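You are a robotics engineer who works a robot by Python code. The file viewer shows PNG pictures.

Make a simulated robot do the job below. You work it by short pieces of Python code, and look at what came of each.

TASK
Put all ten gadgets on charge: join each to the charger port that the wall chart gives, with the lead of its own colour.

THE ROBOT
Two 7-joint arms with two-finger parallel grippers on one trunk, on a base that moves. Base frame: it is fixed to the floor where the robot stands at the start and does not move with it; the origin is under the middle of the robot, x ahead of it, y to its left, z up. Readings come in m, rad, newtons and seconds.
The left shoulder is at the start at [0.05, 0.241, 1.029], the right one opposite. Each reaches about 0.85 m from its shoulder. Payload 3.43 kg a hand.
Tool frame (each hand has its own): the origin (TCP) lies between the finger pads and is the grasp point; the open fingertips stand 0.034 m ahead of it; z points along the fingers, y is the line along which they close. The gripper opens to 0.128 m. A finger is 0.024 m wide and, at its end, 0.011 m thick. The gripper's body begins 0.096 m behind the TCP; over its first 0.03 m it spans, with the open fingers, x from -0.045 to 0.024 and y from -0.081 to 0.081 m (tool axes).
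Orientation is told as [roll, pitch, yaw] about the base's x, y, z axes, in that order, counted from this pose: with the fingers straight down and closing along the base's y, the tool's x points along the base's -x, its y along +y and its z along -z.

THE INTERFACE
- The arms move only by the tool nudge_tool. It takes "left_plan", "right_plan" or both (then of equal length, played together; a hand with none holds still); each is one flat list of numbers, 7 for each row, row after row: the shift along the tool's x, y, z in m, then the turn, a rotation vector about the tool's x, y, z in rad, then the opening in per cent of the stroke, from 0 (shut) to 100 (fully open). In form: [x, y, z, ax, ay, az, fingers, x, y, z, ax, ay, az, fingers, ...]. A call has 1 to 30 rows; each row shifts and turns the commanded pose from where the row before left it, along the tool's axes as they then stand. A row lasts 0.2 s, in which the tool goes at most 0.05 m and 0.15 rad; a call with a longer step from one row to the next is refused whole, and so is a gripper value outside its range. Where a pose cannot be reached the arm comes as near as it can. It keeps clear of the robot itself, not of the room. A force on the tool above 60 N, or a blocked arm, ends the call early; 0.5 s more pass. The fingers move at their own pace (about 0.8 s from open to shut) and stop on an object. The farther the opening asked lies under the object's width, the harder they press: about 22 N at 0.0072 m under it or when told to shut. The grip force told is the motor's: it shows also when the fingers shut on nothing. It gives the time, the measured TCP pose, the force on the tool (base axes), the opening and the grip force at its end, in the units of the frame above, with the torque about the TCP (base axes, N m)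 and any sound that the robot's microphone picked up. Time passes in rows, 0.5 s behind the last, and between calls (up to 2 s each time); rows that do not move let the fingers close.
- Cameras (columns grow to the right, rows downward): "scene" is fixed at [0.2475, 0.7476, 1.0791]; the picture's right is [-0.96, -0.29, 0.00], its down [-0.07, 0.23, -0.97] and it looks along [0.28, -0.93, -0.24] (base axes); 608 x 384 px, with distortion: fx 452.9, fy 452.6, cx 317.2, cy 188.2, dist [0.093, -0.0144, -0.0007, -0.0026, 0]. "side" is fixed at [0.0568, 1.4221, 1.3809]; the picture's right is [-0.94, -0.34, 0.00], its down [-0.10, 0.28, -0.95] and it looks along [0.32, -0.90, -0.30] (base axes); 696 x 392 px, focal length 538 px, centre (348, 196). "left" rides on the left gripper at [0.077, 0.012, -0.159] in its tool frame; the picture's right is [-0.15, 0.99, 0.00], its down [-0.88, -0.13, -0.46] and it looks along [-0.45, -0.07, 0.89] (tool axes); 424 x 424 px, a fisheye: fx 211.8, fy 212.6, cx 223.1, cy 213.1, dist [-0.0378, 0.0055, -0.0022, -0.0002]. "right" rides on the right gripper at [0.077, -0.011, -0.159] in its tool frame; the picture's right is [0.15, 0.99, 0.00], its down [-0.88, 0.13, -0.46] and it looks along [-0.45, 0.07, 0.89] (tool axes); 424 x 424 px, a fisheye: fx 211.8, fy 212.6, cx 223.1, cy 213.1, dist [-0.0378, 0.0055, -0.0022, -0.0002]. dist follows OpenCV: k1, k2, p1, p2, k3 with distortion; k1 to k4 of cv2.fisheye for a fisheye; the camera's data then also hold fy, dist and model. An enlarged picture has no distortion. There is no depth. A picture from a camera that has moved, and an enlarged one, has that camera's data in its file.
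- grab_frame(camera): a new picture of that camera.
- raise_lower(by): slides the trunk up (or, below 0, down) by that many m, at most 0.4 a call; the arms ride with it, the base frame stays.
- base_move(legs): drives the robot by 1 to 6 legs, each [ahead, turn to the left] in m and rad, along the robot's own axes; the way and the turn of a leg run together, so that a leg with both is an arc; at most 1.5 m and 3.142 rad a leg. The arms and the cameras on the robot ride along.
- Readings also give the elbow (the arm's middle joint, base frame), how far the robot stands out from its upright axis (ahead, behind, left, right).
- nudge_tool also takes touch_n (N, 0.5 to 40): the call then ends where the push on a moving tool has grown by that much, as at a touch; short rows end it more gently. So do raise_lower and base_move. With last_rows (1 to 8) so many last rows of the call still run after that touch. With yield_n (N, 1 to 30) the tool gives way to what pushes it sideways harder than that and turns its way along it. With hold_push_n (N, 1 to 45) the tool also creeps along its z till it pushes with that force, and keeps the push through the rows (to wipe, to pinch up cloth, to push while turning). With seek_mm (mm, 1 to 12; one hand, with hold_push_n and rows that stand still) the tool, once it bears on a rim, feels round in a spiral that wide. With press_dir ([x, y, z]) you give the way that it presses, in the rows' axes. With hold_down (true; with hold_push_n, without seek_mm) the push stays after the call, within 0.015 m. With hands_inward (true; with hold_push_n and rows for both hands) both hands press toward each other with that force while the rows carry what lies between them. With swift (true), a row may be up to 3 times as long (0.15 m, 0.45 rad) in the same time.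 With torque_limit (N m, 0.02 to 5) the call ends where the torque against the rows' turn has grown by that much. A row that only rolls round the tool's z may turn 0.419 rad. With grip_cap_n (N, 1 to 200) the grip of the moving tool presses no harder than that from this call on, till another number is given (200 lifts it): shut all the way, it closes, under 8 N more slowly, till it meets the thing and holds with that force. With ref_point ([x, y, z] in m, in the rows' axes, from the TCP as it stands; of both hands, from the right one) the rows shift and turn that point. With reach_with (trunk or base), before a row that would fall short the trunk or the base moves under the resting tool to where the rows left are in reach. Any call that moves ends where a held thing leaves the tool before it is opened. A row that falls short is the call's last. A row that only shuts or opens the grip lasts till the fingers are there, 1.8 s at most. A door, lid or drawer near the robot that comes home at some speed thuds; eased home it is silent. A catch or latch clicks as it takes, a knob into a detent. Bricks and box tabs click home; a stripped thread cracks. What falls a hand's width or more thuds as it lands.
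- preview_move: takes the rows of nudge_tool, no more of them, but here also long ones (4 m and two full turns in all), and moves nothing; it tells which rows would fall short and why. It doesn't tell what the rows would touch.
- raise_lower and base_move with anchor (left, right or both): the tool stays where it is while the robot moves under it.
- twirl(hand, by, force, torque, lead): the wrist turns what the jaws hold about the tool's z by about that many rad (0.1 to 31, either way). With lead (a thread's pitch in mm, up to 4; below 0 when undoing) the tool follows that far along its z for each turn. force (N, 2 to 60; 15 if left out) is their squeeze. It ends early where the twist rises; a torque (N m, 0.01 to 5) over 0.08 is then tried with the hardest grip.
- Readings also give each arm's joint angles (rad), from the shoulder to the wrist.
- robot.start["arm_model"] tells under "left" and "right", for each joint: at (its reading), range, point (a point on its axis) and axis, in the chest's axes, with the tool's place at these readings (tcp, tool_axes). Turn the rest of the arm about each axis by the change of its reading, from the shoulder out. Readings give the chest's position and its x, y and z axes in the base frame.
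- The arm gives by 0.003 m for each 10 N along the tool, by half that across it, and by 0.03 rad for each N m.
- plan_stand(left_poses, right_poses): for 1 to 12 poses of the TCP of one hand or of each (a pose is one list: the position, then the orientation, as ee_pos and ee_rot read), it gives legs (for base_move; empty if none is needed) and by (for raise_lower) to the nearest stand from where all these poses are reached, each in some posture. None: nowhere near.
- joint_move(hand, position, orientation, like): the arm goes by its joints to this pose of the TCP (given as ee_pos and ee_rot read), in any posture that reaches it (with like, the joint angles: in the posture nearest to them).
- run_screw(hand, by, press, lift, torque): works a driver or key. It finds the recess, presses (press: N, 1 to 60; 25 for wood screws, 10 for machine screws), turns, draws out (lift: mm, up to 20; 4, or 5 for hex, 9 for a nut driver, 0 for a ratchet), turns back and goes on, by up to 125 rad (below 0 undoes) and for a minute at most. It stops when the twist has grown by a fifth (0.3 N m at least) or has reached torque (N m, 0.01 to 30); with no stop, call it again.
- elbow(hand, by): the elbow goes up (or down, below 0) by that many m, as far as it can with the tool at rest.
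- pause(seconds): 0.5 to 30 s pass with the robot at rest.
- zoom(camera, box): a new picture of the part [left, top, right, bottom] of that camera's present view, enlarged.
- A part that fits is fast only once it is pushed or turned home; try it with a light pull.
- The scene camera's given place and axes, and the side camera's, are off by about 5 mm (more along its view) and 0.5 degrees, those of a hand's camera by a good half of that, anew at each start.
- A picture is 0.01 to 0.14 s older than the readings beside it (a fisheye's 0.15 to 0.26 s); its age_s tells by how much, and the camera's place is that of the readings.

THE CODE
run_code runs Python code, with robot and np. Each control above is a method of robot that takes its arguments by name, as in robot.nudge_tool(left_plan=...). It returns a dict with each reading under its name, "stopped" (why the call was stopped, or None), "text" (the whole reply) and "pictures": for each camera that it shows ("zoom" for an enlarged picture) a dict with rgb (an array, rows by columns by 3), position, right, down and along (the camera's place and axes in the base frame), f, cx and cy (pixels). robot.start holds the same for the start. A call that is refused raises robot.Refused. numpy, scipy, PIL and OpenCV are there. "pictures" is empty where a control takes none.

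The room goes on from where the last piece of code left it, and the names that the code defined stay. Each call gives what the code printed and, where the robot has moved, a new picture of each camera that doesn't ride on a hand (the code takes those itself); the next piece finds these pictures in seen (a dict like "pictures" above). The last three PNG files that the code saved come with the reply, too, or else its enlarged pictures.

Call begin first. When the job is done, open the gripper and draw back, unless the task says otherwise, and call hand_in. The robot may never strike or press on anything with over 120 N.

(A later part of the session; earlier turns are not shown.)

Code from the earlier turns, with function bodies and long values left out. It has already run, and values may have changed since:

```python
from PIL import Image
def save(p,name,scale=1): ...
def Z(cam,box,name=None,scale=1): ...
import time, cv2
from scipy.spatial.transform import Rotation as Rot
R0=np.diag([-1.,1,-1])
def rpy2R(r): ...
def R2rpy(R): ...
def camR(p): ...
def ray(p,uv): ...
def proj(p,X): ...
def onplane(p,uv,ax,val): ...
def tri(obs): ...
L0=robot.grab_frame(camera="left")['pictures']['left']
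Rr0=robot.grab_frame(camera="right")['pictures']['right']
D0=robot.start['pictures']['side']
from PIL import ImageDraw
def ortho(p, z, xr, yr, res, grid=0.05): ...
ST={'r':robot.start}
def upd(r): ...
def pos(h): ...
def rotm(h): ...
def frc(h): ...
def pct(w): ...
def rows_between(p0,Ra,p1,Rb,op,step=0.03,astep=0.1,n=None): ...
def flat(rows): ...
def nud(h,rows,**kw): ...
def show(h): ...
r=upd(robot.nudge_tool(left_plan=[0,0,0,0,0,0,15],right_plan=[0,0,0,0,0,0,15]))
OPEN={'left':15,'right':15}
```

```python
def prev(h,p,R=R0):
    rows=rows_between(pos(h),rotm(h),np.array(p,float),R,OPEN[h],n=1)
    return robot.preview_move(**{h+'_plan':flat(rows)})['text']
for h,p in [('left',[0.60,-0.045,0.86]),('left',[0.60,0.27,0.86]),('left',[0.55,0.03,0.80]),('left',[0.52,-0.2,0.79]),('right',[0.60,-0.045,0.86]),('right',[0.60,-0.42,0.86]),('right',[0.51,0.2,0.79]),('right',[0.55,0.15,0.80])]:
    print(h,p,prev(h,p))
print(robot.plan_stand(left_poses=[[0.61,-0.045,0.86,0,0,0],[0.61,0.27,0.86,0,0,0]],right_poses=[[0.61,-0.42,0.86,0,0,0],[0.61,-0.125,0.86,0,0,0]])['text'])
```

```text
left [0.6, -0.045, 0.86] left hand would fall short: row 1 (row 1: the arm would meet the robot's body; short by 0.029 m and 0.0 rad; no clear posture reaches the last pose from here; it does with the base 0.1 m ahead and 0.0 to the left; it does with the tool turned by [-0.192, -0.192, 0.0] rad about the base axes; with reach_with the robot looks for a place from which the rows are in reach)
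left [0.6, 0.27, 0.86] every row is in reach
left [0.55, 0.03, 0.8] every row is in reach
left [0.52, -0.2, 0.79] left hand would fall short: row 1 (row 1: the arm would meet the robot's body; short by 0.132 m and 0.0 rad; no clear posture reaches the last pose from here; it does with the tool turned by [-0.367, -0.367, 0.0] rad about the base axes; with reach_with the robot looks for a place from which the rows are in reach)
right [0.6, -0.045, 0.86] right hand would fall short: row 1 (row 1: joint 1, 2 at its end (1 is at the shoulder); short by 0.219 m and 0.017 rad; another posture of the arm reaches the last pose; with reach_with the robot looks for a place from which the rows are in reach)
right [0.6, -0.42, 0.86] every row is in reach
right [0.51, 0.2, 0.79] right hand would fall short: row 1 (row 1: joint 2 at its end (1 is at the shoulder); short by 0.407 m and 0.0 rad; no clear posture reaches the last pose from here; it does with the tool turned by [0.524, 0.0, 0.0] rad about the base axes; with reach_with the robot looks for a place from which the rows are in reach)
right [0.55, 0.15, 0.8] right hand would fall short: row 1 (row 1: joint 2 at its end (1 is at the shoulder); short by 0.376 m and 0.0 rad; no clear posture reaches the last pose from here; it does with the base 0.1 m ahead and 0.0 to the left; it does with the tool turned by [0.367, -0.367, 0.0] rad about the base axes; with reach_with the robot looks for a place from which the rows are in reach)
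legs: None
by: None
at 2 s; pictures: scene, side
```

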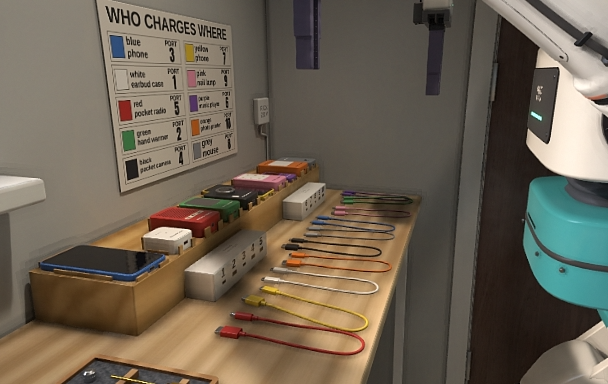

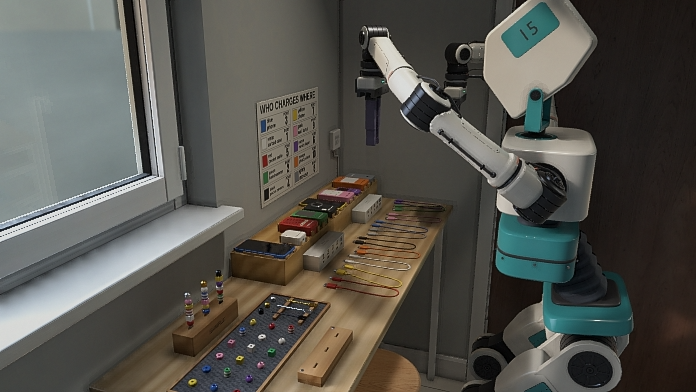

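```python
from scipy.optimize import least_squares
AM=robot.start['arm_model']
def fk(h,q):
    m=AM[h]; R=np.eye(3); t=np.zeros(3); pts=[]
    for i in range(7):
        a=np.array(m['axis'][i]);a=a/np.linalg.norm(a);p=np.array(m['point'][i])
        pts.append(R@p+t)
        Ri=Rot.from_rotvec(a*(q[i]-m['at'][i])).as_matrix()
        t=R@(p-Ri@p)+t; R=R@Ri
    return R@np.array(m['tcp'])+t, R@np.array(m['tool_axes']).T, np.array(pts)
def ik(h,p,R,q0,wq=1e-3):
    rg=np.array(AM[h]['range'])
    def f(q):
        a,b,_=fk(h,q)
        return np.r_[a-p,0.3*Rot.from_matrix(b.T@R).as_rotvec(),wq*(q-q0)]
    s=least_squares(f,np.clip(q0,rg[:,0]+1e-3,rg[:,1]-1e-3),bounds=(rg[:,0],rg[:,1]))
    return s.x,np.linalg.norm(s.fun[:6])
rng=np.random.default_rng(0)
ch=np.array([0.06,0,1.029])
for h,p in [('right',[0.55,-0.27,0.80]),('left',[0.55,0.12,0.80])]:
    rg=np.array(AM[h]['range']); out=[]
    for k in range(40):
        q,e=ik(h,np.array(p)-ch,R0,rng.uniform(rg[:,0],rg[:,1]),1e-4)
        if e<1e-3: out.append(np.r_[q,fk(h,q)[2][3]+ch])
    out=np.array(out); print(h); print(np.round(out[np.argsort(out[:,9])],2))
```

```text
right
[[ 1.03  0.71 -0.76  1.66  1.17 -2.01  0.7   0.33 -0.43  0.92]
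 [ 1.03  0.71 -0.76  1.66  1.17 -2.01  0.7   0.33 -0.43  0.92]
 [ 1.03  0.71 -0.76  1.66  1.17 -2.01  0.7   0.33 -0.43  0.92]
 [ 1.03  0.71 -0.76  1.66  1.17 -2.01  0.7   0.33 -0.43  0.92]
 [ 1.32  0.85 -1.2   1.66 -1.72  1.76 -2.37  0.32 -0.46  0.98]
 [ 1.5   0.88 -1.45  1.66  1.53 -1.64  0.78  0.32 -0.47  1.02]
 [ 1.66  0.88 -1.68  1.66  1.63 -1.53  0.78  0.32 -0.47  1.05]
 [ 1.85  0.85 -1.94  1.66 -1.4   1.4  -2.38  0.32 -0.46  1.08]
 [-1.13  2.35  0.97  1.66  1.86 -1.28  0.73  0.32 -0.45  1.12]
 [-1.1   2.37  0.93  1.66 -1.25  1.25 -2.41  0.32 -0.45  1.12]
 [-1.04  2.4   0.83  1.66  1.95 -1.2   0.71  0.32 -0.44  1.14]
 [-0.89  2.54  0.57  1.66  2.15 -1.03  0.61  0.32 -0.41  1.18]]
left
[[ 1.14  0.37 -0.94  1.59  1.14 -2.01  0.98  0.38  0.34  0.92]
 [ 1.14  0.37 -0.94  1.59  1.14 -2.01  0.98  0.38  0.34  0.92]
 [ 1.14  0.37 -0.94  1.59  1.14 -2.01  0.98  0.38  0.34  0.92]
 [ 1.14  0.37 -0.94  1.59  1.14 -2.01  0.98  0.38  0.34  0.92]
 [ 1.48  0.5  -1.43  1.59  1.49 -1.67  1.07  0.39  0.37  1.01]
 [ 1.74  0.49 -1.78  1.59 -1.42  1.44 -2.08  0.39  0.37  1.07]
 [ 1.83  0.47 -1.91  1.59  1.8  -1.35  1.05  0.39  0.37  1.1 ]
 [ 1.84  0.47 -1.92  1.59 -1.33  1.35 -2.09  0.39  0.36  1.1 ]
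 [ 1.86  0.46 -1.95  1.59  1.83 -1.33  1.04  0.39  0.36  1.1 ]
 [ 1.94  0.43 -2.06  1.59 -1.23  1.25 -2.12  0.38  0.35  1.12]
 [ 2.07  0.35 -2.27  1.59  2.09 -1.11  0.95  0.38  0.33  1.16]
 [ 2.2   0.22 -2.48  1.59 -0.81  0.96 -2.32  0.37  0.3   1.2 ]
 [ 2.24  0.16 -2.57  1.59 -0.7   0.91 -2.39  0.36  0.28  1.21]]
at 2 s; pictures: none, as the robot has not moved
```

```python
def go(h,p,R=None,op=None,step=0.03,astep=0.1,**kw):
    p=np.array(p,float)
    if R is None: R=R0
    if op is None: op=OPEN[h]
    rows=rows_between(pos(h),rotm(h),p,R,op,step,astep)
    for i in range(0,len(rows),30):
        r=nud(h,rows[i:i+30],**kw)
        if r['stopped']: print('STOPPED',r['stopped']); break
    return r
def G(cam): return robot.grab_frame(camera=cam)['pictures'][cam]
Rl=rpy2R([0,0.6,0])
print(prev('left',[0.30,0.42,1.12],Rl))
r=go('left',[0.30,0.42,1.12],Rl); show('left'); print(r['left_joint angles'])
save(G('left'),'l.png',2)
```

```text
left hand would fall short: row 1 (row 1: joint 3, 6 at its end (1 is at the shoulder); short by 0.166 m and 0.262 rad; another posture of the arm reaches the last pose; with reach_with the robot looks for a place from which the rows are in reach)
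left p [0.3774 0.2744 1.1138] rpy [-0.001  0.33   0.002] F [ 0.  -0.5  0. ] w 0.0196 g 0.1 elb [0.1732, 0.3725, 1.2794] stop None
[2.744, 0.469, -2.55, 1.299, -0.471, 2.011, -2.73]
at 4 s; pictures: scene, side, l.png
```

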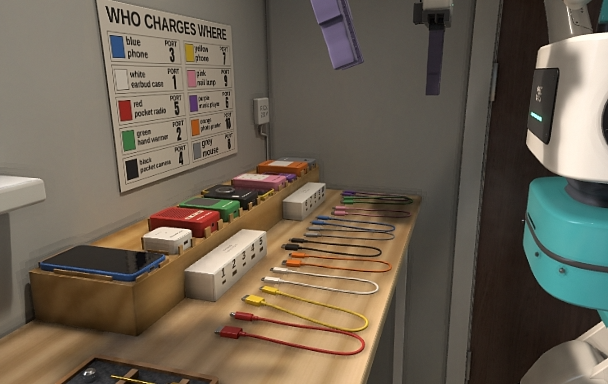

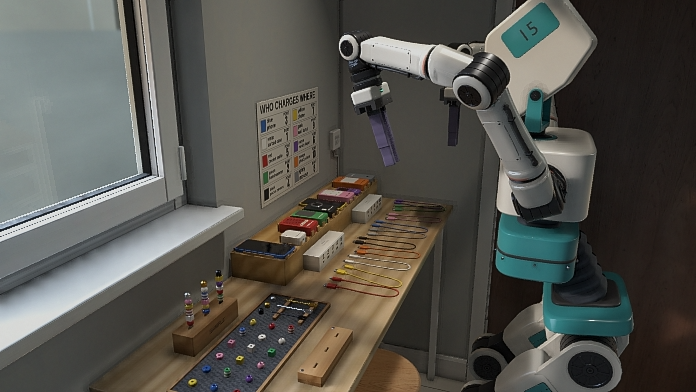

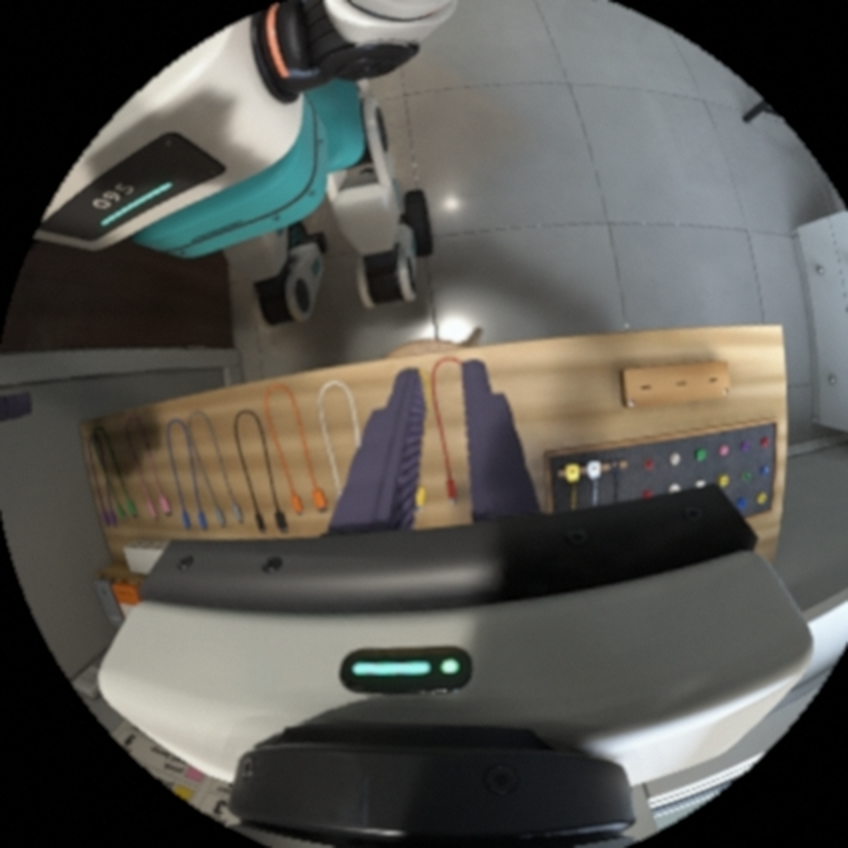

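```python
def go(h,p,R=None,op=None,step=0.03,astep=0.1,check=True,**kw):
    p=np.array(p,float)
    if R is None: R=R0
    if op is None: op=OPEN[h]
    rows=rows_between(pos(h),rotm(h),p,R,op,step,astep)
    if check:
        n=min(len(rows),30)
        t=robot.preview_move(**{h+'_plan':flat(rows_between(pos(h),rotm(h),p,R,op,n=n))})['text']
        if 'every row is in reach' not in t: raise RuntimeError(t)
    for i in range(0,len(rows),30):
        r=nud(h,rows[i:i+30],**kw)
        if r['stopped']: print('STOPPED',r['stopped']); break
    return r
r=go('left',[0.45,0.15,1.10]); show('left')
r=upd(robot.base_move(legs=[[-0.12,0]])); print(r['stopped'],r['robot x, y, heading'])
r=upd(robot.base_move(legs=[[0,0.9]])); print(r['text'])
```

```text
left p [0.4481 0.1524 1.1017] rpy [0.007 0.011 0.004] F [ 0.   0.3 -0.2] w 0.0196 g 0.1 elb [0.2186, 0.3331, 1.2731] stop None
None [-0.119, -0.0022, -0.002]
clock: 9.3
left_ee_pos: [0.0316, 0.4486, 1.1016]
left_ee_rot: [0.002, 0.007, 0.928]
left_force: [0.6, -0.2, 0.7]
left_wrist_torque: [0.01, 0.02, -0.02]
left_gripper_width: 0.0196
left_grip_force: 0.0
left_joint angles: [2.581, 0.351, -2.182, 1.285, -0.654, 1.738, -2.433]
left_elbow: [-0.2517, 0.373, 1.2724]
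right_ee_pos: [0.2354, 0.1229, 1.0667]
right_ee_rot: [0.0, -0.001, 0.924]
right_force: [0.4, 0.2, -0.5]
right_wrist_torque: [0.02, 0.0, 0.02]
right_gripper_width: 0.0187
right_grip_force: 0.0
right_joint angles: [-0.093, 2.52, 0.71, 1.937, 2.618, -1.571, 0.78]
right_elbow: [0.2656, -0.1739, 1.284]
trunk travel left (down, up): [-0.199, 0.202]
robot x, y, heading: [-0.1149, 0.0009, 0.924]
stands out: [0.497, 0.28, 0.407, 0.484]
chest position: [-0.1186, 0.0003, 1.0283]
chest axes: [[0.6009, 0.7993, 0.0], [-0.7993, 0.6009, 0.0002], [0.0001, -0.0001, 1.0]]
at 9 s; pictures: scene, side
```

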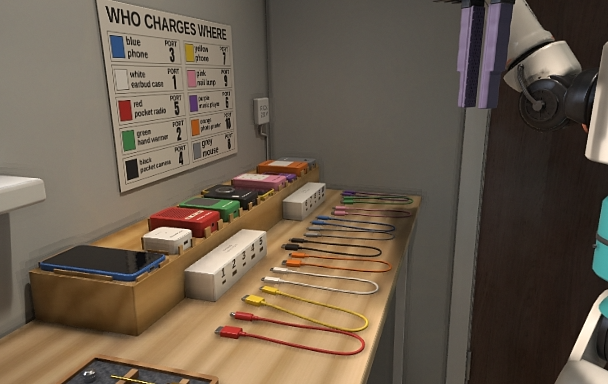

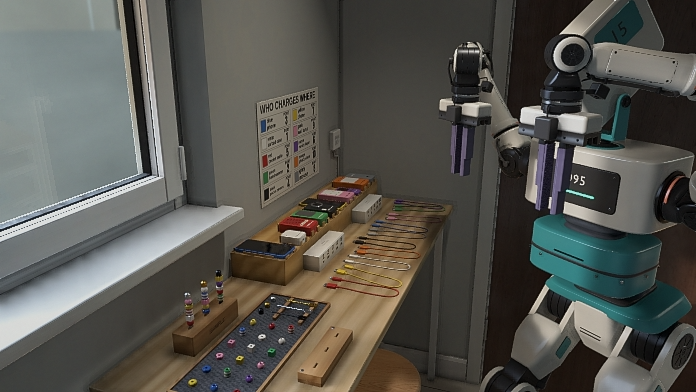

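```python
def chest():
    r=ST['r']; return np.array(r['chest position']), np.array(r['chest axes']).T
c,Rc=chest()
tg={}
for h,p in [('right',[0.48,-0.18,0.0]),('left',[0.48,0.18,0.0])]:
    q,e=ik(h,np.array(p),R0,np.array([2.2,0.35,-2.2,1.5,2.1,-1.3,0.9]),1e-3)
    print(h,q,e,fk(h,q)[2][3]); tg[h]=(c+Rc@np.array(p),q)
hd=np.arctan2(Rc[1,0],Rc[0,0])
for h in ['right','left']:
    try:
        r=upd(robot.joint_move(hand=h,position=list(map(float,tg[h][0])),orientation=[0,0,float(hd)],like=list(map(float,tg[h][1])))); show(h); print(r[h+'_joint angles'])
    except robot.Refused as e: print('refused',e)
print(r['text'])
```

```text
right [ 2.3969  0.4812 -2.0964  1.3893  2.2797 -1.6437  0.7375] 2.3514664000552523e-06 [ 0.249  -0.3694  0.2012]
left [ 2.3972  0.4818 -2.0964  1.3897  2.2796 -1.644   0.7373] 2.3496197331280407e-06 [0.2489 0.3694 0.2011]
right p [0.3144 0.2756 1.0283] rpy [ 0.003 -0.002  0.927] F [-0.1  0.4  0.3] w 0.0187 g 0.0 elb [0.338, -0.0202, 1.2177] stop None
[2.339, 0.508, -1.993, 1.391, 2.215, -1.689, 0.778]
left p [0.0268 0.494  1.0292] rpy [-0.001  0.     0.928] F [-0.4 -0.6  0.1] w 0.0196 g 0.2 elb [-0.2629, 0.4317, 1.2211] stop None
[2.351, 0.506, -2.018, 1.393, 2.225, -1.682, 0.771]
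clock: 20.7
left_ee_pos: [0.0268, 0.494, 1.0292]
left_ee_rot: [-0.001, 0.0, 0.928]
left_force: [-0.4, -0.6, 0.1]
left_wrist_torque: [0.0, 0.0, 0.0]
left_gripper_width: 0.0196
left_grip_force: 0.2
left_joint angles: [2.351, 0.506, -2.018, 1.393, 2.225, -1.682, 0.771]
left_elbow: [-0.2629, 0.4317, 1.2211]
right_ee_pos: [0.3128, 0.2748, 1.0292]
right_ee_rot: [0.004, -0.002, 0.929]
right_force: [-0.1, 0.4, 0.1]
right_wrist_torque: [0.01, -0.02, 0.0]
right_gripper_width: 0.0187
right_grip_force: 0.2
right_joint angles: [2.339, 0.511, -1.993, 1.396, 2.213, -1.688, 0.78]
right_elbow: [0.3407, -0.0224, 1.2144]
trunk travel left (down, up): [-0.199, 0.202]
robot x, y, heading: [-0.1149, 0.0009, 0.924]
stands out: [0.528, 0.28, 0.449, 0.45]
chest position: [-0.1174, 0.0008, 1.0279]
chest axes: [[0.6006, 0.7995, -0.0001], [-0.7995, 0.6006, 0.0002], [0.0002, -0.0001, 1.0]]
at 21 s; pictures: scene, side
```

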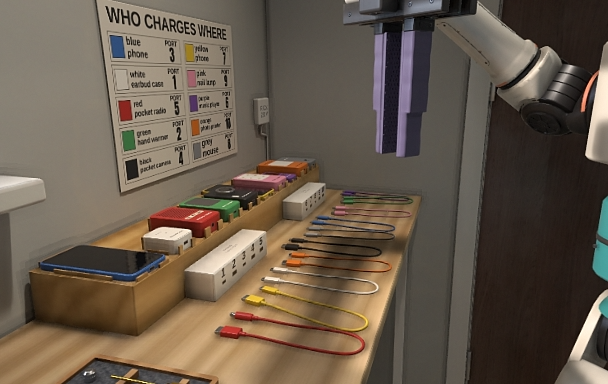

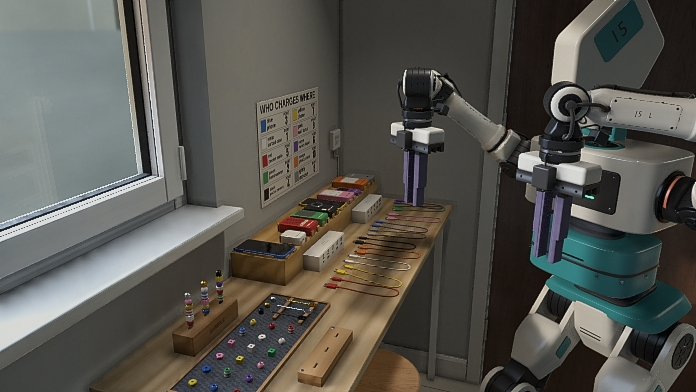

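```python
r=upd(robot.base_move(legs=[[0,-0.90]])); print(r['stopped'],r['robot x, y, heading'])
hd=r['robot x, y, heading'][2]
if abs(hd)>0.01: r=upd(robot.base_move(legs=[[0,-hd]])); print(r['stopped'],r['robot x, y, heading'])
r=upd(robot.base_move(legs=[[0.12,0]])); print(r['text'])
r=go('right',[0.36,-0.10,1.03]);show('right')
R1=G('right'); save(R1,'r.png',2)
```

```text
None [-0.1203, -0.0009, 0.008]
clock: 25.1
left_ee_pos: [0.478, 0.1829, 1.029]
left_ee_rot: [0.0, 0.0, -0.001]
left_force: [0.7, -0.8, -0.6]
left_wrist_torque: [0.02, 0.03, -0.03]
left_gripper_width: 0.0196
left_grip_force: 0.1
left_joint angles: [2.349, 0.508, -2.014, 1.393, 2.224, -1.682, 0.763]
left_elbow: [0.2537, 0.3788, 1.2186]
right_ee_pos: [0.4807, -0.1762, 1.0283]
right_ee_rot: [0.003, -0.002, 0.006]
right_force: [0.6, 0.1, -0.4]
right_wrist_torque: [-0.02, -0.01, -0.02]
right_gripper_width: 0.0187
right_grip_force: 0.0
right_joint angles: [2.337, 0.51, -1.991, 1.395, 2.213, -1.688, 0.78]
right_elbow: [0.2585, -0.3755, 1.2172]
trunk travel left (down, up): [-0.2, 0.202]
robot x, y, heading: [-0.0043, 0.0004, -0.002]
stands out: [0.528, 0.28, 0.45, 0.449]
chest position: [0.0008, 0.0014, 1.0278]
chest axes: [[1.0, 0.0035, -0.0003], [-0.0035, 1.0, 0.0], [0.0003, 0.0, 1.0]]
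right p [ 0.3586 -0.0991  1.0317] rpy [-0.005 -0.001 -0.007] F [ 0.2 -0.3 -0.1] w 0.0187 g 0.1 elb [0.2301, -0.3699, 1.2453] stop None
at 26 s; pictures: scene, side, r.png
```

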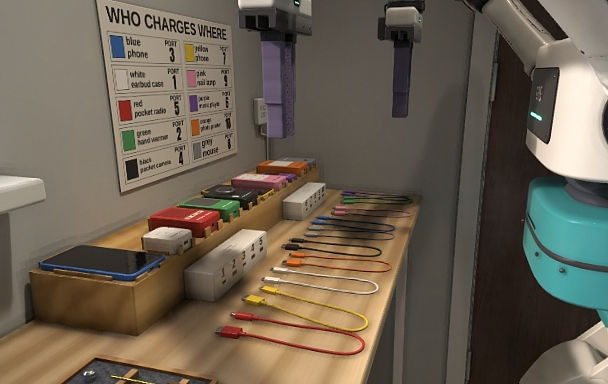

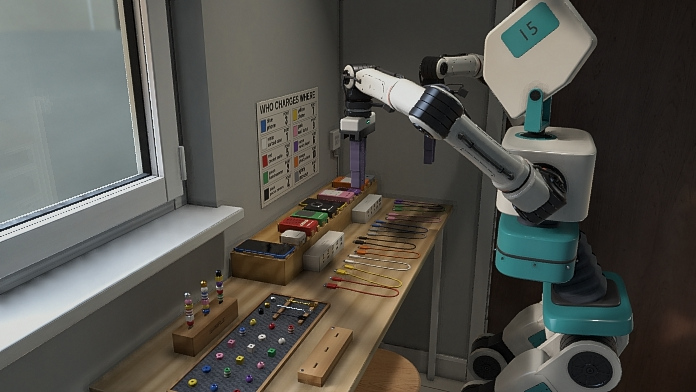

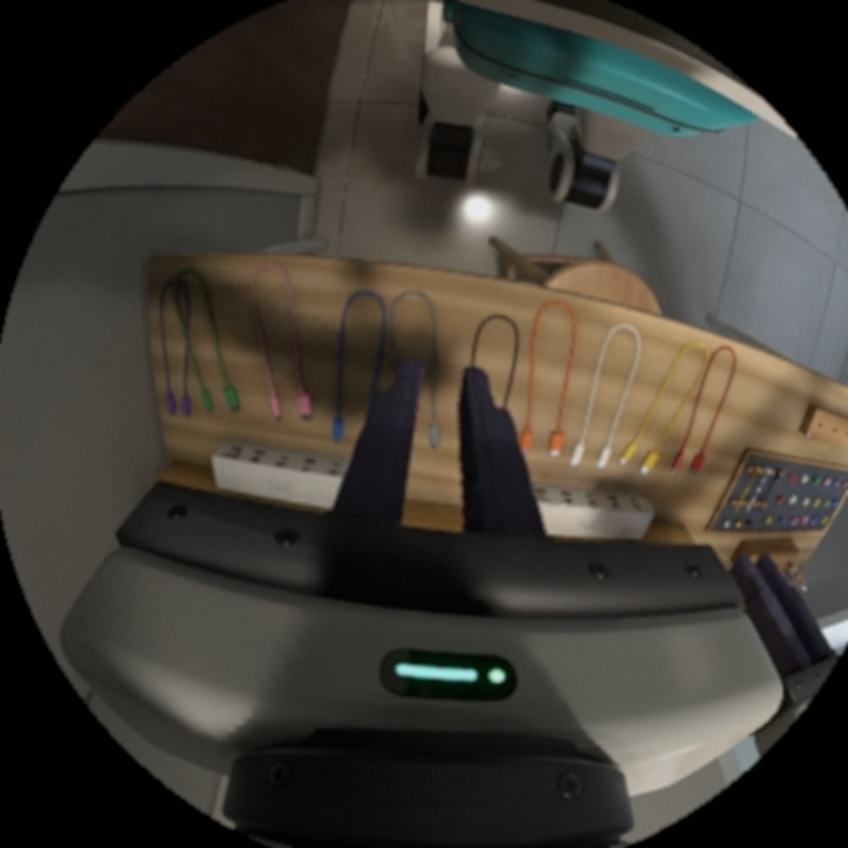

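```python
r=go('right',[0.45,-0.20,1.03])
r=upd(robot.base_move(legs=[[0.05,0]])); print(r['stopped'],r['robot x, y, heading'],r['chest position'])
r=go('left',[0.53,0.12,0.92],op=60); show('left')
p=G('left'); save(p,'l.png',2)
a=Z('left',[150,130,290,270],'z1.png',2)
```

```text
stopped in leg 1: the robot was blocked (base on something outside, ahead, 0.04 m up); the commanded pose is now the measured one [0.0235, 0.0033, 0.006] [0.022, 0.0009, 1.0287]
left p [0.5294 0.1238 0.9203] rpy [ 0.001  0.003 -0.003] F [0.  0.3 0. ] w 0.0765 g 0.1 elb [0.3235, 0.3387, 1.1825] stop None
at 33 s; pictures: scene, side, l.png, z1.png
```

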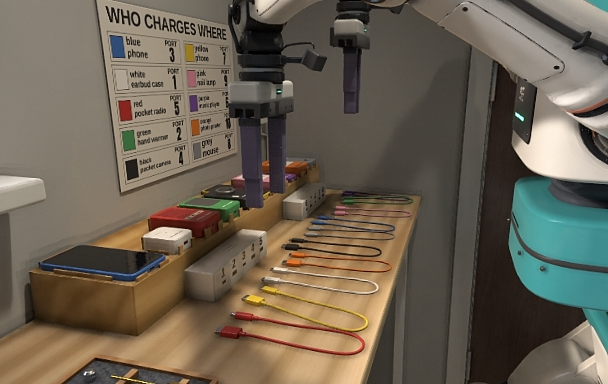

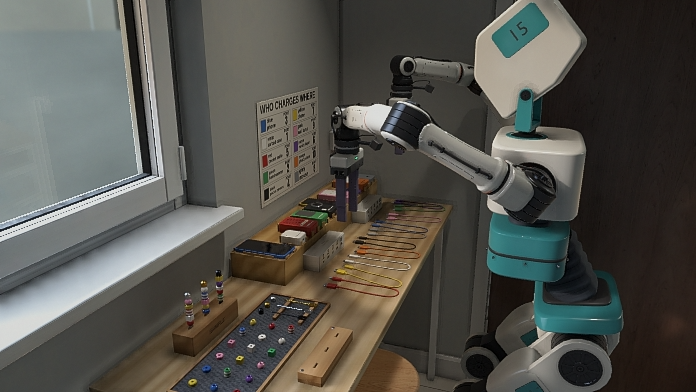

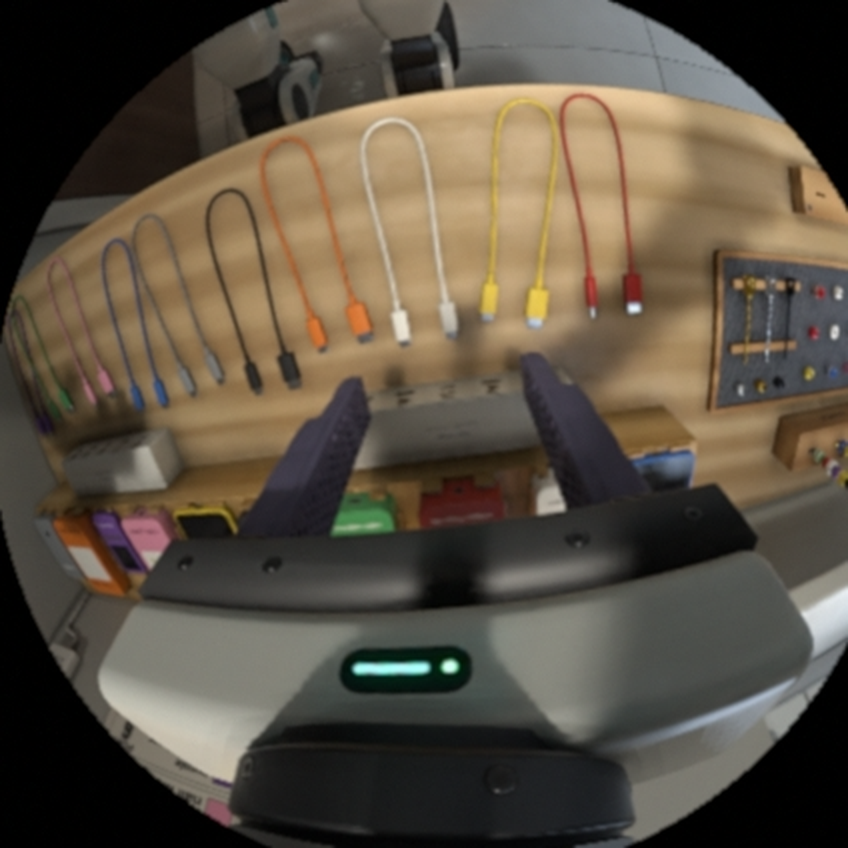

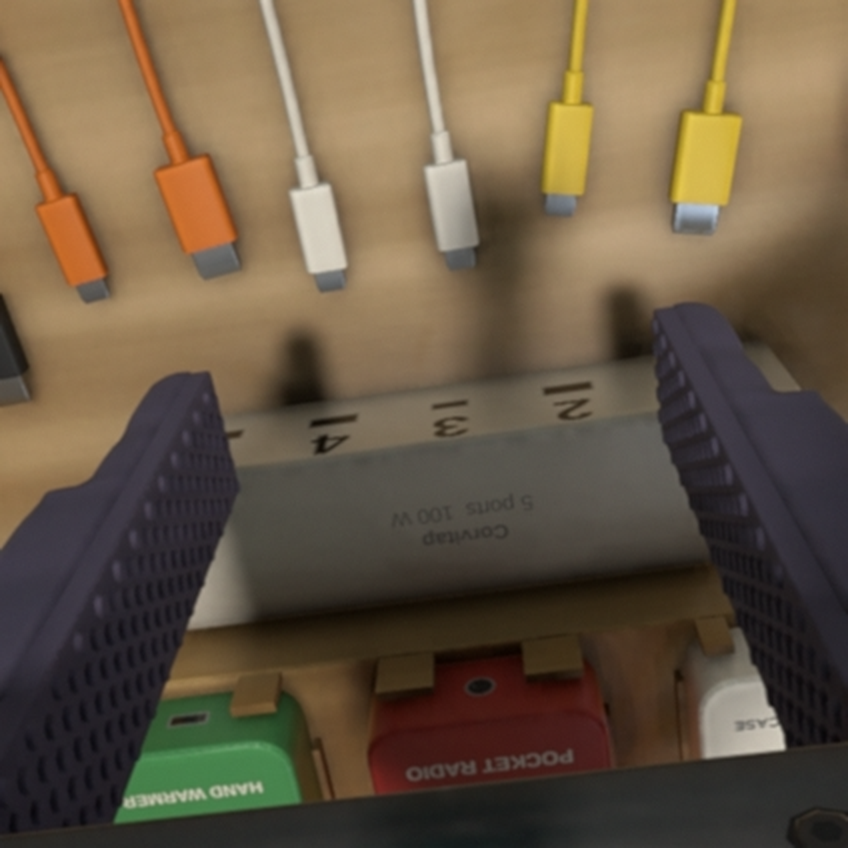

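```python
D1=G('side')
im=np.hstack([np.asarray(D0['rgb'])[320:392,340:480],np.asarray(D1['rgb'])[320:392,340:480]])
Image.fromarray(im.astype(np.uint8)).resize((1120,288),Image.LANCZOS).save('s.png')
CAL={'left':[],'right':[]}
def calview(h,p,rpy):
    try: go(h,p,rpy2R(rpy),op=100)
    except RuntimeError as e: print('skip',p,rpy,str(e)[:90]); return
    upd(robot.pause(seconds=0.6))
    z=Z(h,[110,60,330,280]); z['tcp']=pos(h); z['R']=rotm(h); CAL[h].append(z)
    print(pos(h),ST['r'][h+'_ee_rot'],ST['r'][h+'_elbow'])
t0=time.time()
for p,rp in [([0.53,0.12,0.92],[0,0,0]),([0.57,0.12,0.93],[0,0,0]),([0.57,0.18,0.93],[0,0,0]),([0.55,0.06,0.93],[0,0,0]),([0.55,0.12,1.0],[0,0,0]),
             ([0.55,0.12,0.94],[0,0,0.6]),([0.55,0.12,0.94],[0,0,-0.6]),([0.55,0.12,0.94],[0,-0.3,0]),([0.55,0.12,0.94],[0,0.15,0]),([0.55,0.12,0.94],[0.25,0,0]),([0.55,0.14,0.94],[-0.25,0,0]),([0.50,0.12,0.88],[0,0,0]),([0.50,0.16,0.88],[0,-0.3,0.3])]:
    calview('left',p,rp)
print(time.time()-t0)
def sheet(ims,name,cols=4,scale=1):
    ims=[np.asarray(i['rgb'] if isinstance(i,dict) else i).astype(np.uint8) for i in ims]
    H=max(i.shape[0] for i in ims);W=max(i.shape[1] for i in ims)
    rows=(len(ims)+cols-1)//cols; S=np.zeros((rows*H,min(cols,len(ims))*W,3),np.uint8)
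    for k,i in enumerate(ims): S[k//cols*H:k//cols*H+i.shape[0],k%cols*W:k%cols*W+i.shape[1]]=i
    im=Image.fromarray(S)
    if scale!=1: im=im.resize((int(im.width*scale),int(im.height*scale)),Image.LANCZOS)
    im.save(name)
sheet(CAL['left'],'c.png',5,0.6)
```

```text
[0.5311 0.1196 0.9211] [-0.005, 0.001, 0.003] [0.3249, 0.3374, 1.1798]
[0.5689 0.1188 0.93  ] [0.003, -0.004, 0.003] [0.3386, 0.3122, 1.1731]
[0.5705 0.18   0.9285] [0.003, 0.003, -0.006] [0.328, 0.35, 1.1707]
[0.5535 0.061  0.9315] [-0.004, -0.002, 0.0] [0.3411, 0.2765, 1.1749]
[0.5451 0.1187 1.001 ] [0.003, -0.002, 0.0] [0.3164, 0.3113, 1.2024]
[0.5508 0.1203 0.9394] [0.001, -0.001, 0.603] [0.3238, 0.3148, 1.197]
[0.5501 0.1192 0.938 ] [-0.004, 0.0, -0.601] [0.3315, 0.333, 1.1697]
[0.5506 0.1202 0.9402] [-0.001, -0.298, 0.002] [0.3001, 0.3553, 1.2033]
[0.5497 0.119  0.9396] [0.0, 0.148, 0.0] [0.3444, 0.2979, 1.1701]
[0.5495 0.1205 0.9396] [0.254, -0.004, 0.001] [0.3383, 0.2705, 1.1885]
[0.5507 0.1407 0.94  ] [-0.257, 0.004, -0.003] [0.3165, 0.383, 1.1575]
[0.4998 0.1212 0.8804] [0.006, -0.001, 0.0] [0.3183, 0.353, 1.1785]
[0.4999 0.1605 0.8817] [-0.003, -0.297, 0.303] [0.2831, 0.3832, 1.2046]
44.59128379821777
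at 60 s; pictures: scene, side, s.png, c.png
```

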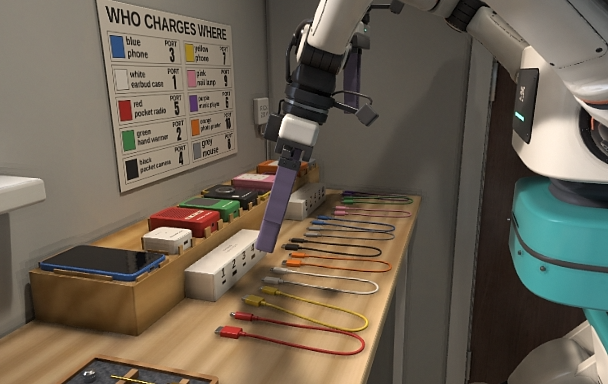

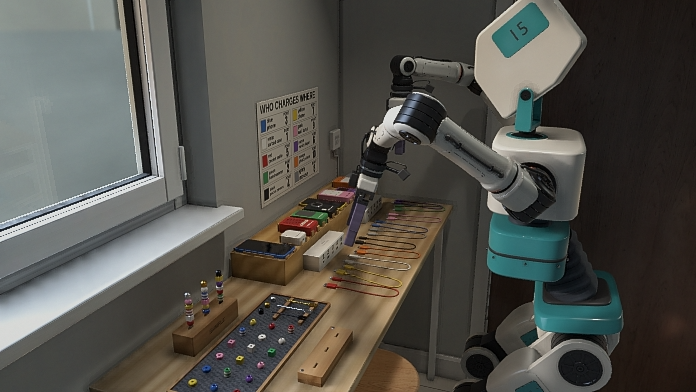

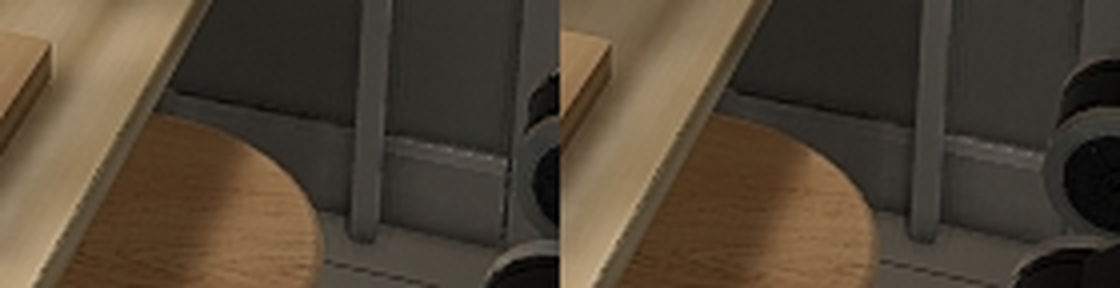

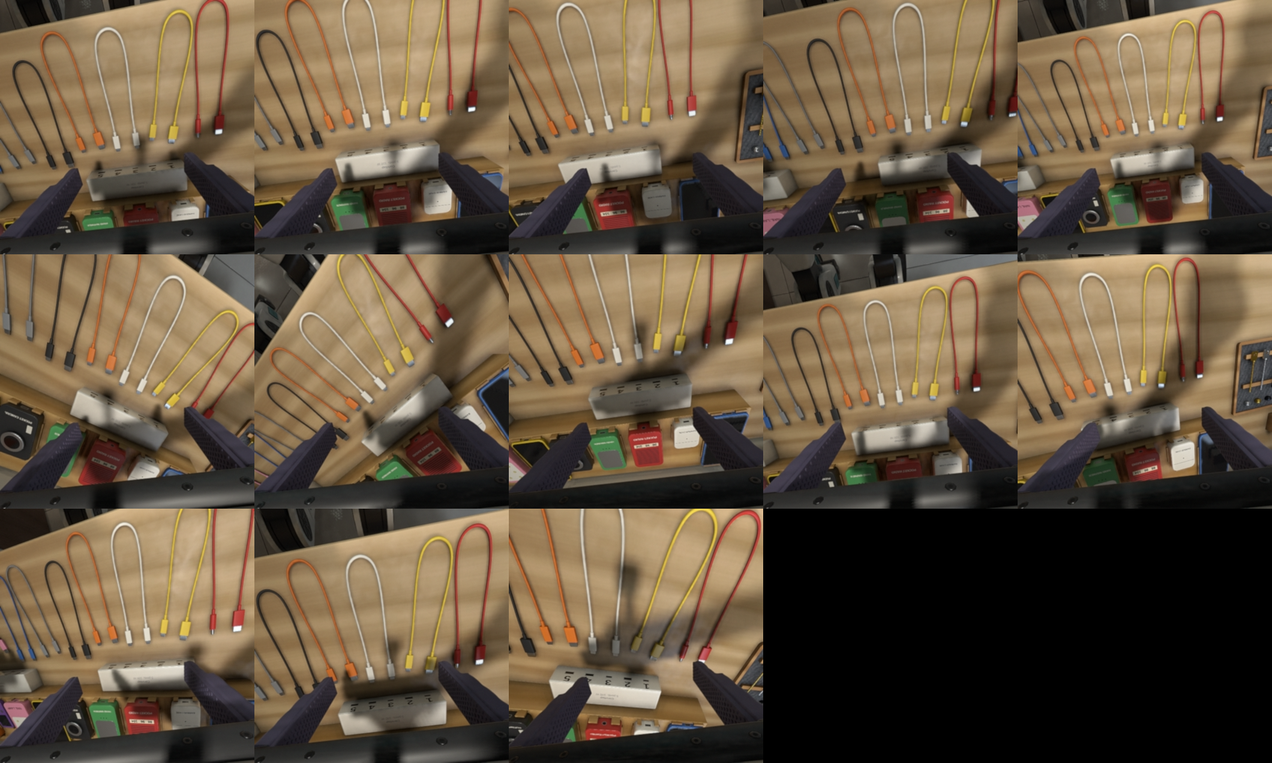

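```python
from scipy.sparse import lil_matrix
def feats(z,h):
    g=cv2.cvtColor(np.asarray(z['rgb']).astype(np.uint8),cv2.COLOR_RGB2GRAY)
    g=cv2.resize(g,None,fx=2,fy=2,interpolation=cv2.INTER_CUBIC)
    k,d=cv2.SIFT_create(contrastThreshold=0.012).detectAndCompute(g,None)
    uv=(np.array([x.pt for x in k])+0.5)/2-0.5-0.125
    return uv,d
def tracks(views,h):
    F=[feats(z,h) for z in views]; par={}
    def find(a):
        while par.setdefault(a,a)!=a: a=par[a]
        return a
    bf=cv2.BFMatcher()
    for i in range(len(views)):
        for j in range(i+1,len(views)):
            for m,n in bf.knnMatch(F[i][1],F[j][1],k=2):
                if m.distance<0.7*n.distance:
                    X,e=tri([(views[i],F[i][0][m.queryIdx]),(views[j],F[j][0][m.trainIdx])])
                    if np.abs(e).max()<4 and 0.73<X[2]<0.87 and 0.34<X[0]<0.8:
                        par[find((i,m.queryIdx))]=find((j,m.trainIdx))
    T={}
    for a in list(par): T.setdefault(find(a),[]).append(a)
    out=[]
    for t in T.values():
        if len(t)>=4 and len(set(a[0] for a in t))==len(t):
            X,e=tri([(views[i],F[i][0][k]) for i,k in t])
            if np.abs(e).max()<6 and 0.73<X[2]<0.87: out.append((X,[(i,F[i][0][k]) for i,k in t]))
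    return out
def BA(views,T,sp=0.0007,sr=0.003,spx=0.35):
    n=len(views); vi=np.array([i for X,o in T for i,uv in o]); pi=np.array([k for k,(X,o) in enumerate(T) for _ in o]); UV=np.array([uv for X,o in T for i,uv in o])
    Rn=np.array([camR(z) for z in views]); Pn=np.array([z['position'] for z in views]); K=np.array([[z['f'],z['cx'],z['cy']] for z in views])
    Tc=np.array([z['tcp'] for z in views])
    def cams(x):
        dR=Rot.from_rotvec(x[:3]).as_matrix(); v=x[6:6+6*n].reshape(n,6); W=Rot.from_rotvec(v[:,3:]).as_matrix()
        P=Pn+Rn@x[3:6]; P=Tc+np.einsum('nij,nj->ni',W,P-Tc)+v[:,:3]
        return W@Rn@dR,P,v
    def f(x):
        R,P,v=cams(x); X=x[6+6*n:].reshape(-1,3)
        c=np.einsum('nji,nj->ni',R[vi],X[pi]-P[vi]); e=(c[:,:2]/c[:,2:]*K[vi,:1]+K[vi,1:]-UV)/spx
        e=e/np.sqrt(np.sqrt(1+(e**2).sum(1)/2))[:,None]
        return np.r_[e.ravel(),(v/[sp,sp,sp,sr,sr,sr]).ravel(),x[:3]/0.006,x[3:6]/0.003]
    x0=np.r_[np.zeros(6+6*n),np.array([X for X,o in T]).ravel()]
    S=lil_matrix((2*len(vi)+6*n+6,len(x0)),dtype=int)
    for k in range(len(vi)):
        S[2*k:2*k+2,:6]=1;S[2*k:2*k+2,6+6*vi[k]:12+6*vi[k]]=1;S[2*k:2*k+2,6+6*n+3*pi[k]:9+6*n+3*pi[k]]=1
    for k in range(6*n): S[2*len(vi)+k,6+k]=1
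    for k in range(6): S[2*len(vi)+6*n+k,k]=1
    from scipy.optimize._numdiff import approx_derivative,group_columns
    import scipy.sparse as sps, scipy.sparse.linalg as spl
    S=S.tocsr(); gr=group_columns(S); x=x0
    for it in range(25):
        J=approx_derivative(f,x,method='2-point',abs_step=1e-7,sparsity=(S,gr)); r=f(x)
        dx=spl.spsolve((J.T@J+1e-3*sps.eye(len(x))).tocsc(),-J.T@r); x=x+0.8*dx
    C=np.linalg.inv((J.T@J).toarray())
    print('rot',x[:3],'t',x[3:6],'sd',np.sqrt(np.diag(C)[:6]),'rms',np.sqrt(np.mean(f(x)[:2*len(vi)]**2))*spx)
    R,P,v=cams(x); print(np.round(v*1000,1))
    return x[:6],R,P,x[6+6*n:].reshape(-1,3)
t0=time.time();TL=tracks(CAL['left'],'left');print(len(TL),sum(len(o) for X,o in TL),time.time()-t0)
heL,RL,PL,XL=BA(CAL['left'],TL); print(time.time()-t0)
print(np.round(np.sort(XL[:,2]),4))
```

```text
270 1605 13.329458713531494
rot [ 0.0004 -0.006  -0.0039] t [0.0034 0.0011 0.0008] sd [0.0026 0.003  0.0033 0.001  0.001  0.0014] rms 0.2878745895201363
[[-0.6 -0.8  0.8 -0.8  0.5 -1.3]
 [-0.1  0.9  0.4 -0.8  0.3  0.6]
 [ 0.2 -0.8  0.   0.1  0.1 -0.2]
 [ 0.4  1.  -0.2  1.1 -2.3  0.7]
 [ 0.1 -0.4  0.  -0.3  0.5 -0.9]
 [-0.2 -0.3 -0.3 -0.1 -3.   0.4]
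 [-0.1 -0.5 -0.4  0.8 -0.4  1. ]
 [-0.3 -0.6  0.3  0.4  1.2 -0.2]
 [ 1.2  0.3  0.1  1.2  0.5  1. ]
 [ 0.6  1.2 -0.3  1.2  1.1  0.1]
 [ 0.4 -0.6  0.6 -1.2  0.8  0.1]
 [-0.9  0.6 -0.2 -0.4 -1.3 -0.6]
 [-0.5 -0.2 -0.8 -1.7  0.9 -1.2]]
15.396358013153076
[0.7333 0.7343 0.7362 0.737  0.7371 0.742  0.7421 0.743  0.7432 0.7435 0.7436 0.7438 0.7438 0.7439 0.7442 0.7445 0.7445 0.7446 0.745  0.7451 0.7452 0.7456
 0.7456 0.7457 0.7457 0.7458 0.7458 0.7459 0.7463 0.7465 0.7465 0.7465 0.7466 0.7467 0.7468 0.7469 0.747  0.747  0.7471 0.7471 0.7472 0.7474 0.7474 0.7476
 0.7477 0.7478 0.7478 0.7479 0.7479 0.7479 0.748  0.748  0.748  0.7484 0.7484 0.7485 0.7485 0.7485 0.7485 0.7487 0.7488 0.7488 0.7488 0.7489 0.7489 0.7489
 0.7489 0.7489 0.749  0.749  0.7494 0.7495 0.7496 0.7496 0.7497 0.7497 0.7498 0.7498 0.7498 0.7498 0.7498 0.7498 0.7498 0.75   0.75   0.75   0.75   0.75
 0.7501 0.7501 0.7502 0.7503 0.7503 0.7503 0.7504 0.7505 0.7506 0.7506 0.7507 0.7508 0.7508 0.7509 0.7512 0.7512 0.7513 0.7513 0.7513 0.7514 0.7514 0.7514
 0.7514 0.7516 0.7516 0.7516 0.7517 0.7519 0.7519 0.7522 0.7522 0.7523 0.7523 0.7523 0.7523 0.7524 0.7527 0.7527 0.7527 0.7527 0.7528 0.7528 0.7528 0.7529
 0.7529 0.7529 0.7529 0.753  0.753  0.753  0.7531 0.7531 0.7531 0.7532 0.7533 0.7533 0.7533 0.7534 0.7534 0.7534 0.7535 0.7536 0.7536 0.7536 0.7537 0.7537
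 0.7537 0.7537 0.7537 0.7538 0.7538 0.7538 0.7538 0.7539 0.7539 0.7539 0.7539 0.754  0.754  0.7541 0.7541 0.7542 0.7542 0.7542 0.7543 0.7543 0.7543 0.7544
 0.7544 0.7544 0.7544 0.7545 0.7545 0.7545 0.7545 0.7546 0.7548 0.7548 0.7548 0.7548 0.7549 0.7549 0.755  0.7551 0.7551 0.7552 0.7552 0.7552 0.7554 0.7555
 0.7557 0.7557 0.7557 0.7557 0.7559 0.7562 0.7563 0.7564 0.7564 0.7566 0.7568 0.757  0.7572 0.7577 0.758  0.7585 0.7591 0.7597 0.7608 0.7609 0.7621 0.763
 0.7641 0.765  0.7656 0.7717 0.7842 0.7845 0.786  0.7945 0.7966 0.8173 0.8189 0.8195 0.8205 0.8216 0.8223 0.8224 0.8228 0.8236 0.8238 0.8243 0.8252 0.8264
 0.8286 0.8301 0.8303 0.8311 0.8325 0.8412 0.8424 0.843  0.8437 0.8446 0.845  0.8458 0.8459 0.8461 0.8461 0.8461 0.8461 0.8462 0.8462 0.8463 0.8465 0.8465
 0.8467 0.8468 0.8471 0.8472 0.8479 0.8483]
at 60 s; pictures: none, as the robot has not moved
```

```python
go('left',[0.50,0.28,0.98],op=20)
for p,rp in [([0.53,-0.22,0.93],[0,0,0]),([0.57,-0.22,0.93],[0,0,0]),([0.57,-0.15,0.93],[0,0,0]),([0.57,-0.28,0.93],[0,0,0]),([0.55,-0.22,1.0],[0,0,0]),
             ([0.55,-0.2,0.94],[0,0,0.6]),([0.55,-0.2,0.94],[0,0,-0.6]),([0.56,-0.2,0.94],[0,-0.3,0]),([0.55,-0.2,0.94],[0,0.15,0]),([0.55,-0.18,0.94],[0.25,0,0]),([0.55,-0.25,0.94],[-0.25,0,0]),([0.52,-0.22,0.88],[0,0,0]),([0.53,-0.25,0.88],[-0.1,-0.25,-0.3])]:
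    calview('right',p,rp)
    if ST['r']['right_elbow'][1]<-0.41: print('elbow near'); break
TR=tracks(CAL['right'],'right');print(len(TR))
heR,RR,PR,XR=BA(CAL['right'],TR)
print(np.round(np.percentile(XR[:,2],[10,25,50,75,90]),4))
sheet(CAL['right'],'c.png',5,0.6)
```

```text
[ 0.5297 -0.222   0.9283] [0.002, -0.004, 0.0] [0.2909, -0.4102, 1.1684]
elbow near
0
Traceback (most recent call last):
  File "code17", line 8, in <module>
    heR,RR,PR,XR=BA(CAL['right'],TR)
                 ~~^^^^^^^^^^^^^^^^^
  File "code16", line 53, in BA
    J=approx_derivative(f,x,method='2-point',abs_step=1e-7,sparsity=(S,gr)); r=f(x)
  File "code16", line 40, in f
    c=np.einsum('nji,nj->ni',R[vi],X[pi]-P[vi]); e=(c[:,:2]/c[:,2:]*K[vi,:1]+K[vi,1:]-UV)/spx
                             ~^^^^
IndexError: arrays used as indices must be of integer (or boolean) type
at 63 s; pictures: scene, side, 116_zoom.png
```

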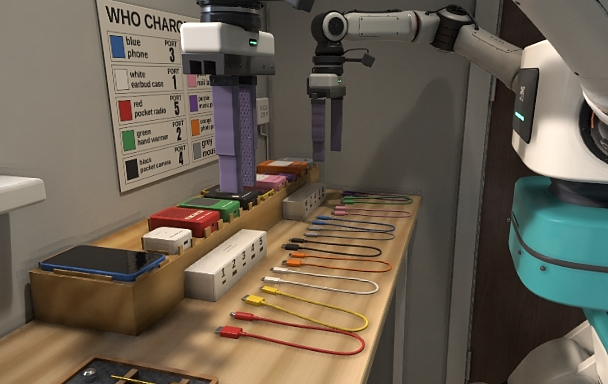

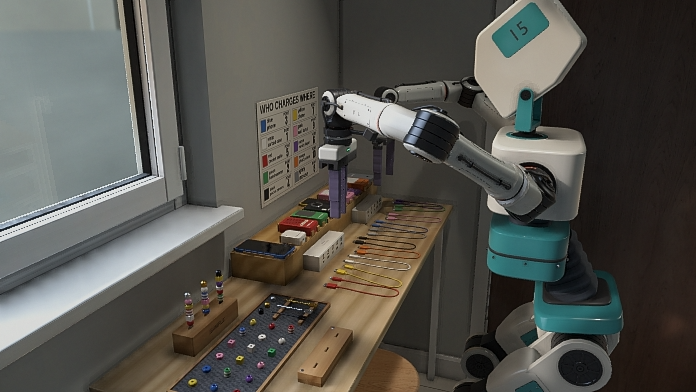

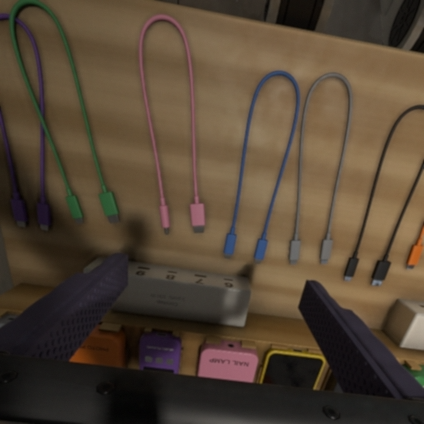

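```python
r=upd(robot.elbow(hand='right',by=0.12)); print(r['text'])
F=G('right'); save(F,'r.png',2)
```

```text
clock: 64.3
left_ee_pos: [0.4972, 0.2766, 0.9781]
left_ee_rot: [0.004, -0.004, 0.002]
left_force: [-0.1, -0.6, 0.1]
left_wrist_torque: [0.0, 0.01, 0.01]
left_gripper_width: 0.0258
left_grip_force: 0.1
left_joint angles: [2.349, 0.752, -2.119, 1.545, 2.103, -1.621, 0.648]
left_elbow: [0.2469, 0.4419, 1.1869]
right_ee_pos: [0.5296, -0.2215, 0.9287]
right_ee_rot: [0.001, -0.003, 0.0]
right_force: [-0.2, -0.8, -0.4]
right_wrist_torque: [-0.02, 0.01, -0.01]
right_gripper_width: 0.1278
right_grip_force: 0.1
right_joint angles: [2.454, 0.414, -2.557, 1.485, 2.449, -1.269, 0.517]
right_elbow: [0.2676, -0.3538, 1.2389]
right hand out of reach, approached as far as the arm can: row 1
trunk travel left (down, up): [-0.199, 0.202]
robot x, y, heading: [0.0234, 0.0033, 0.006]
stands out: [0.552, 0.28, 0.514, 0.428]
chest position: [0.0234, 0.0007, 1.0287]
chest axes: [[1.0, 0.0035, 0.0001], [-0.0035, 1.0, -0.0003], [-0.0001, 0.0003, 1.0]]
stops so far: 1
at 64 s; pictures: scene, side, r.png
```

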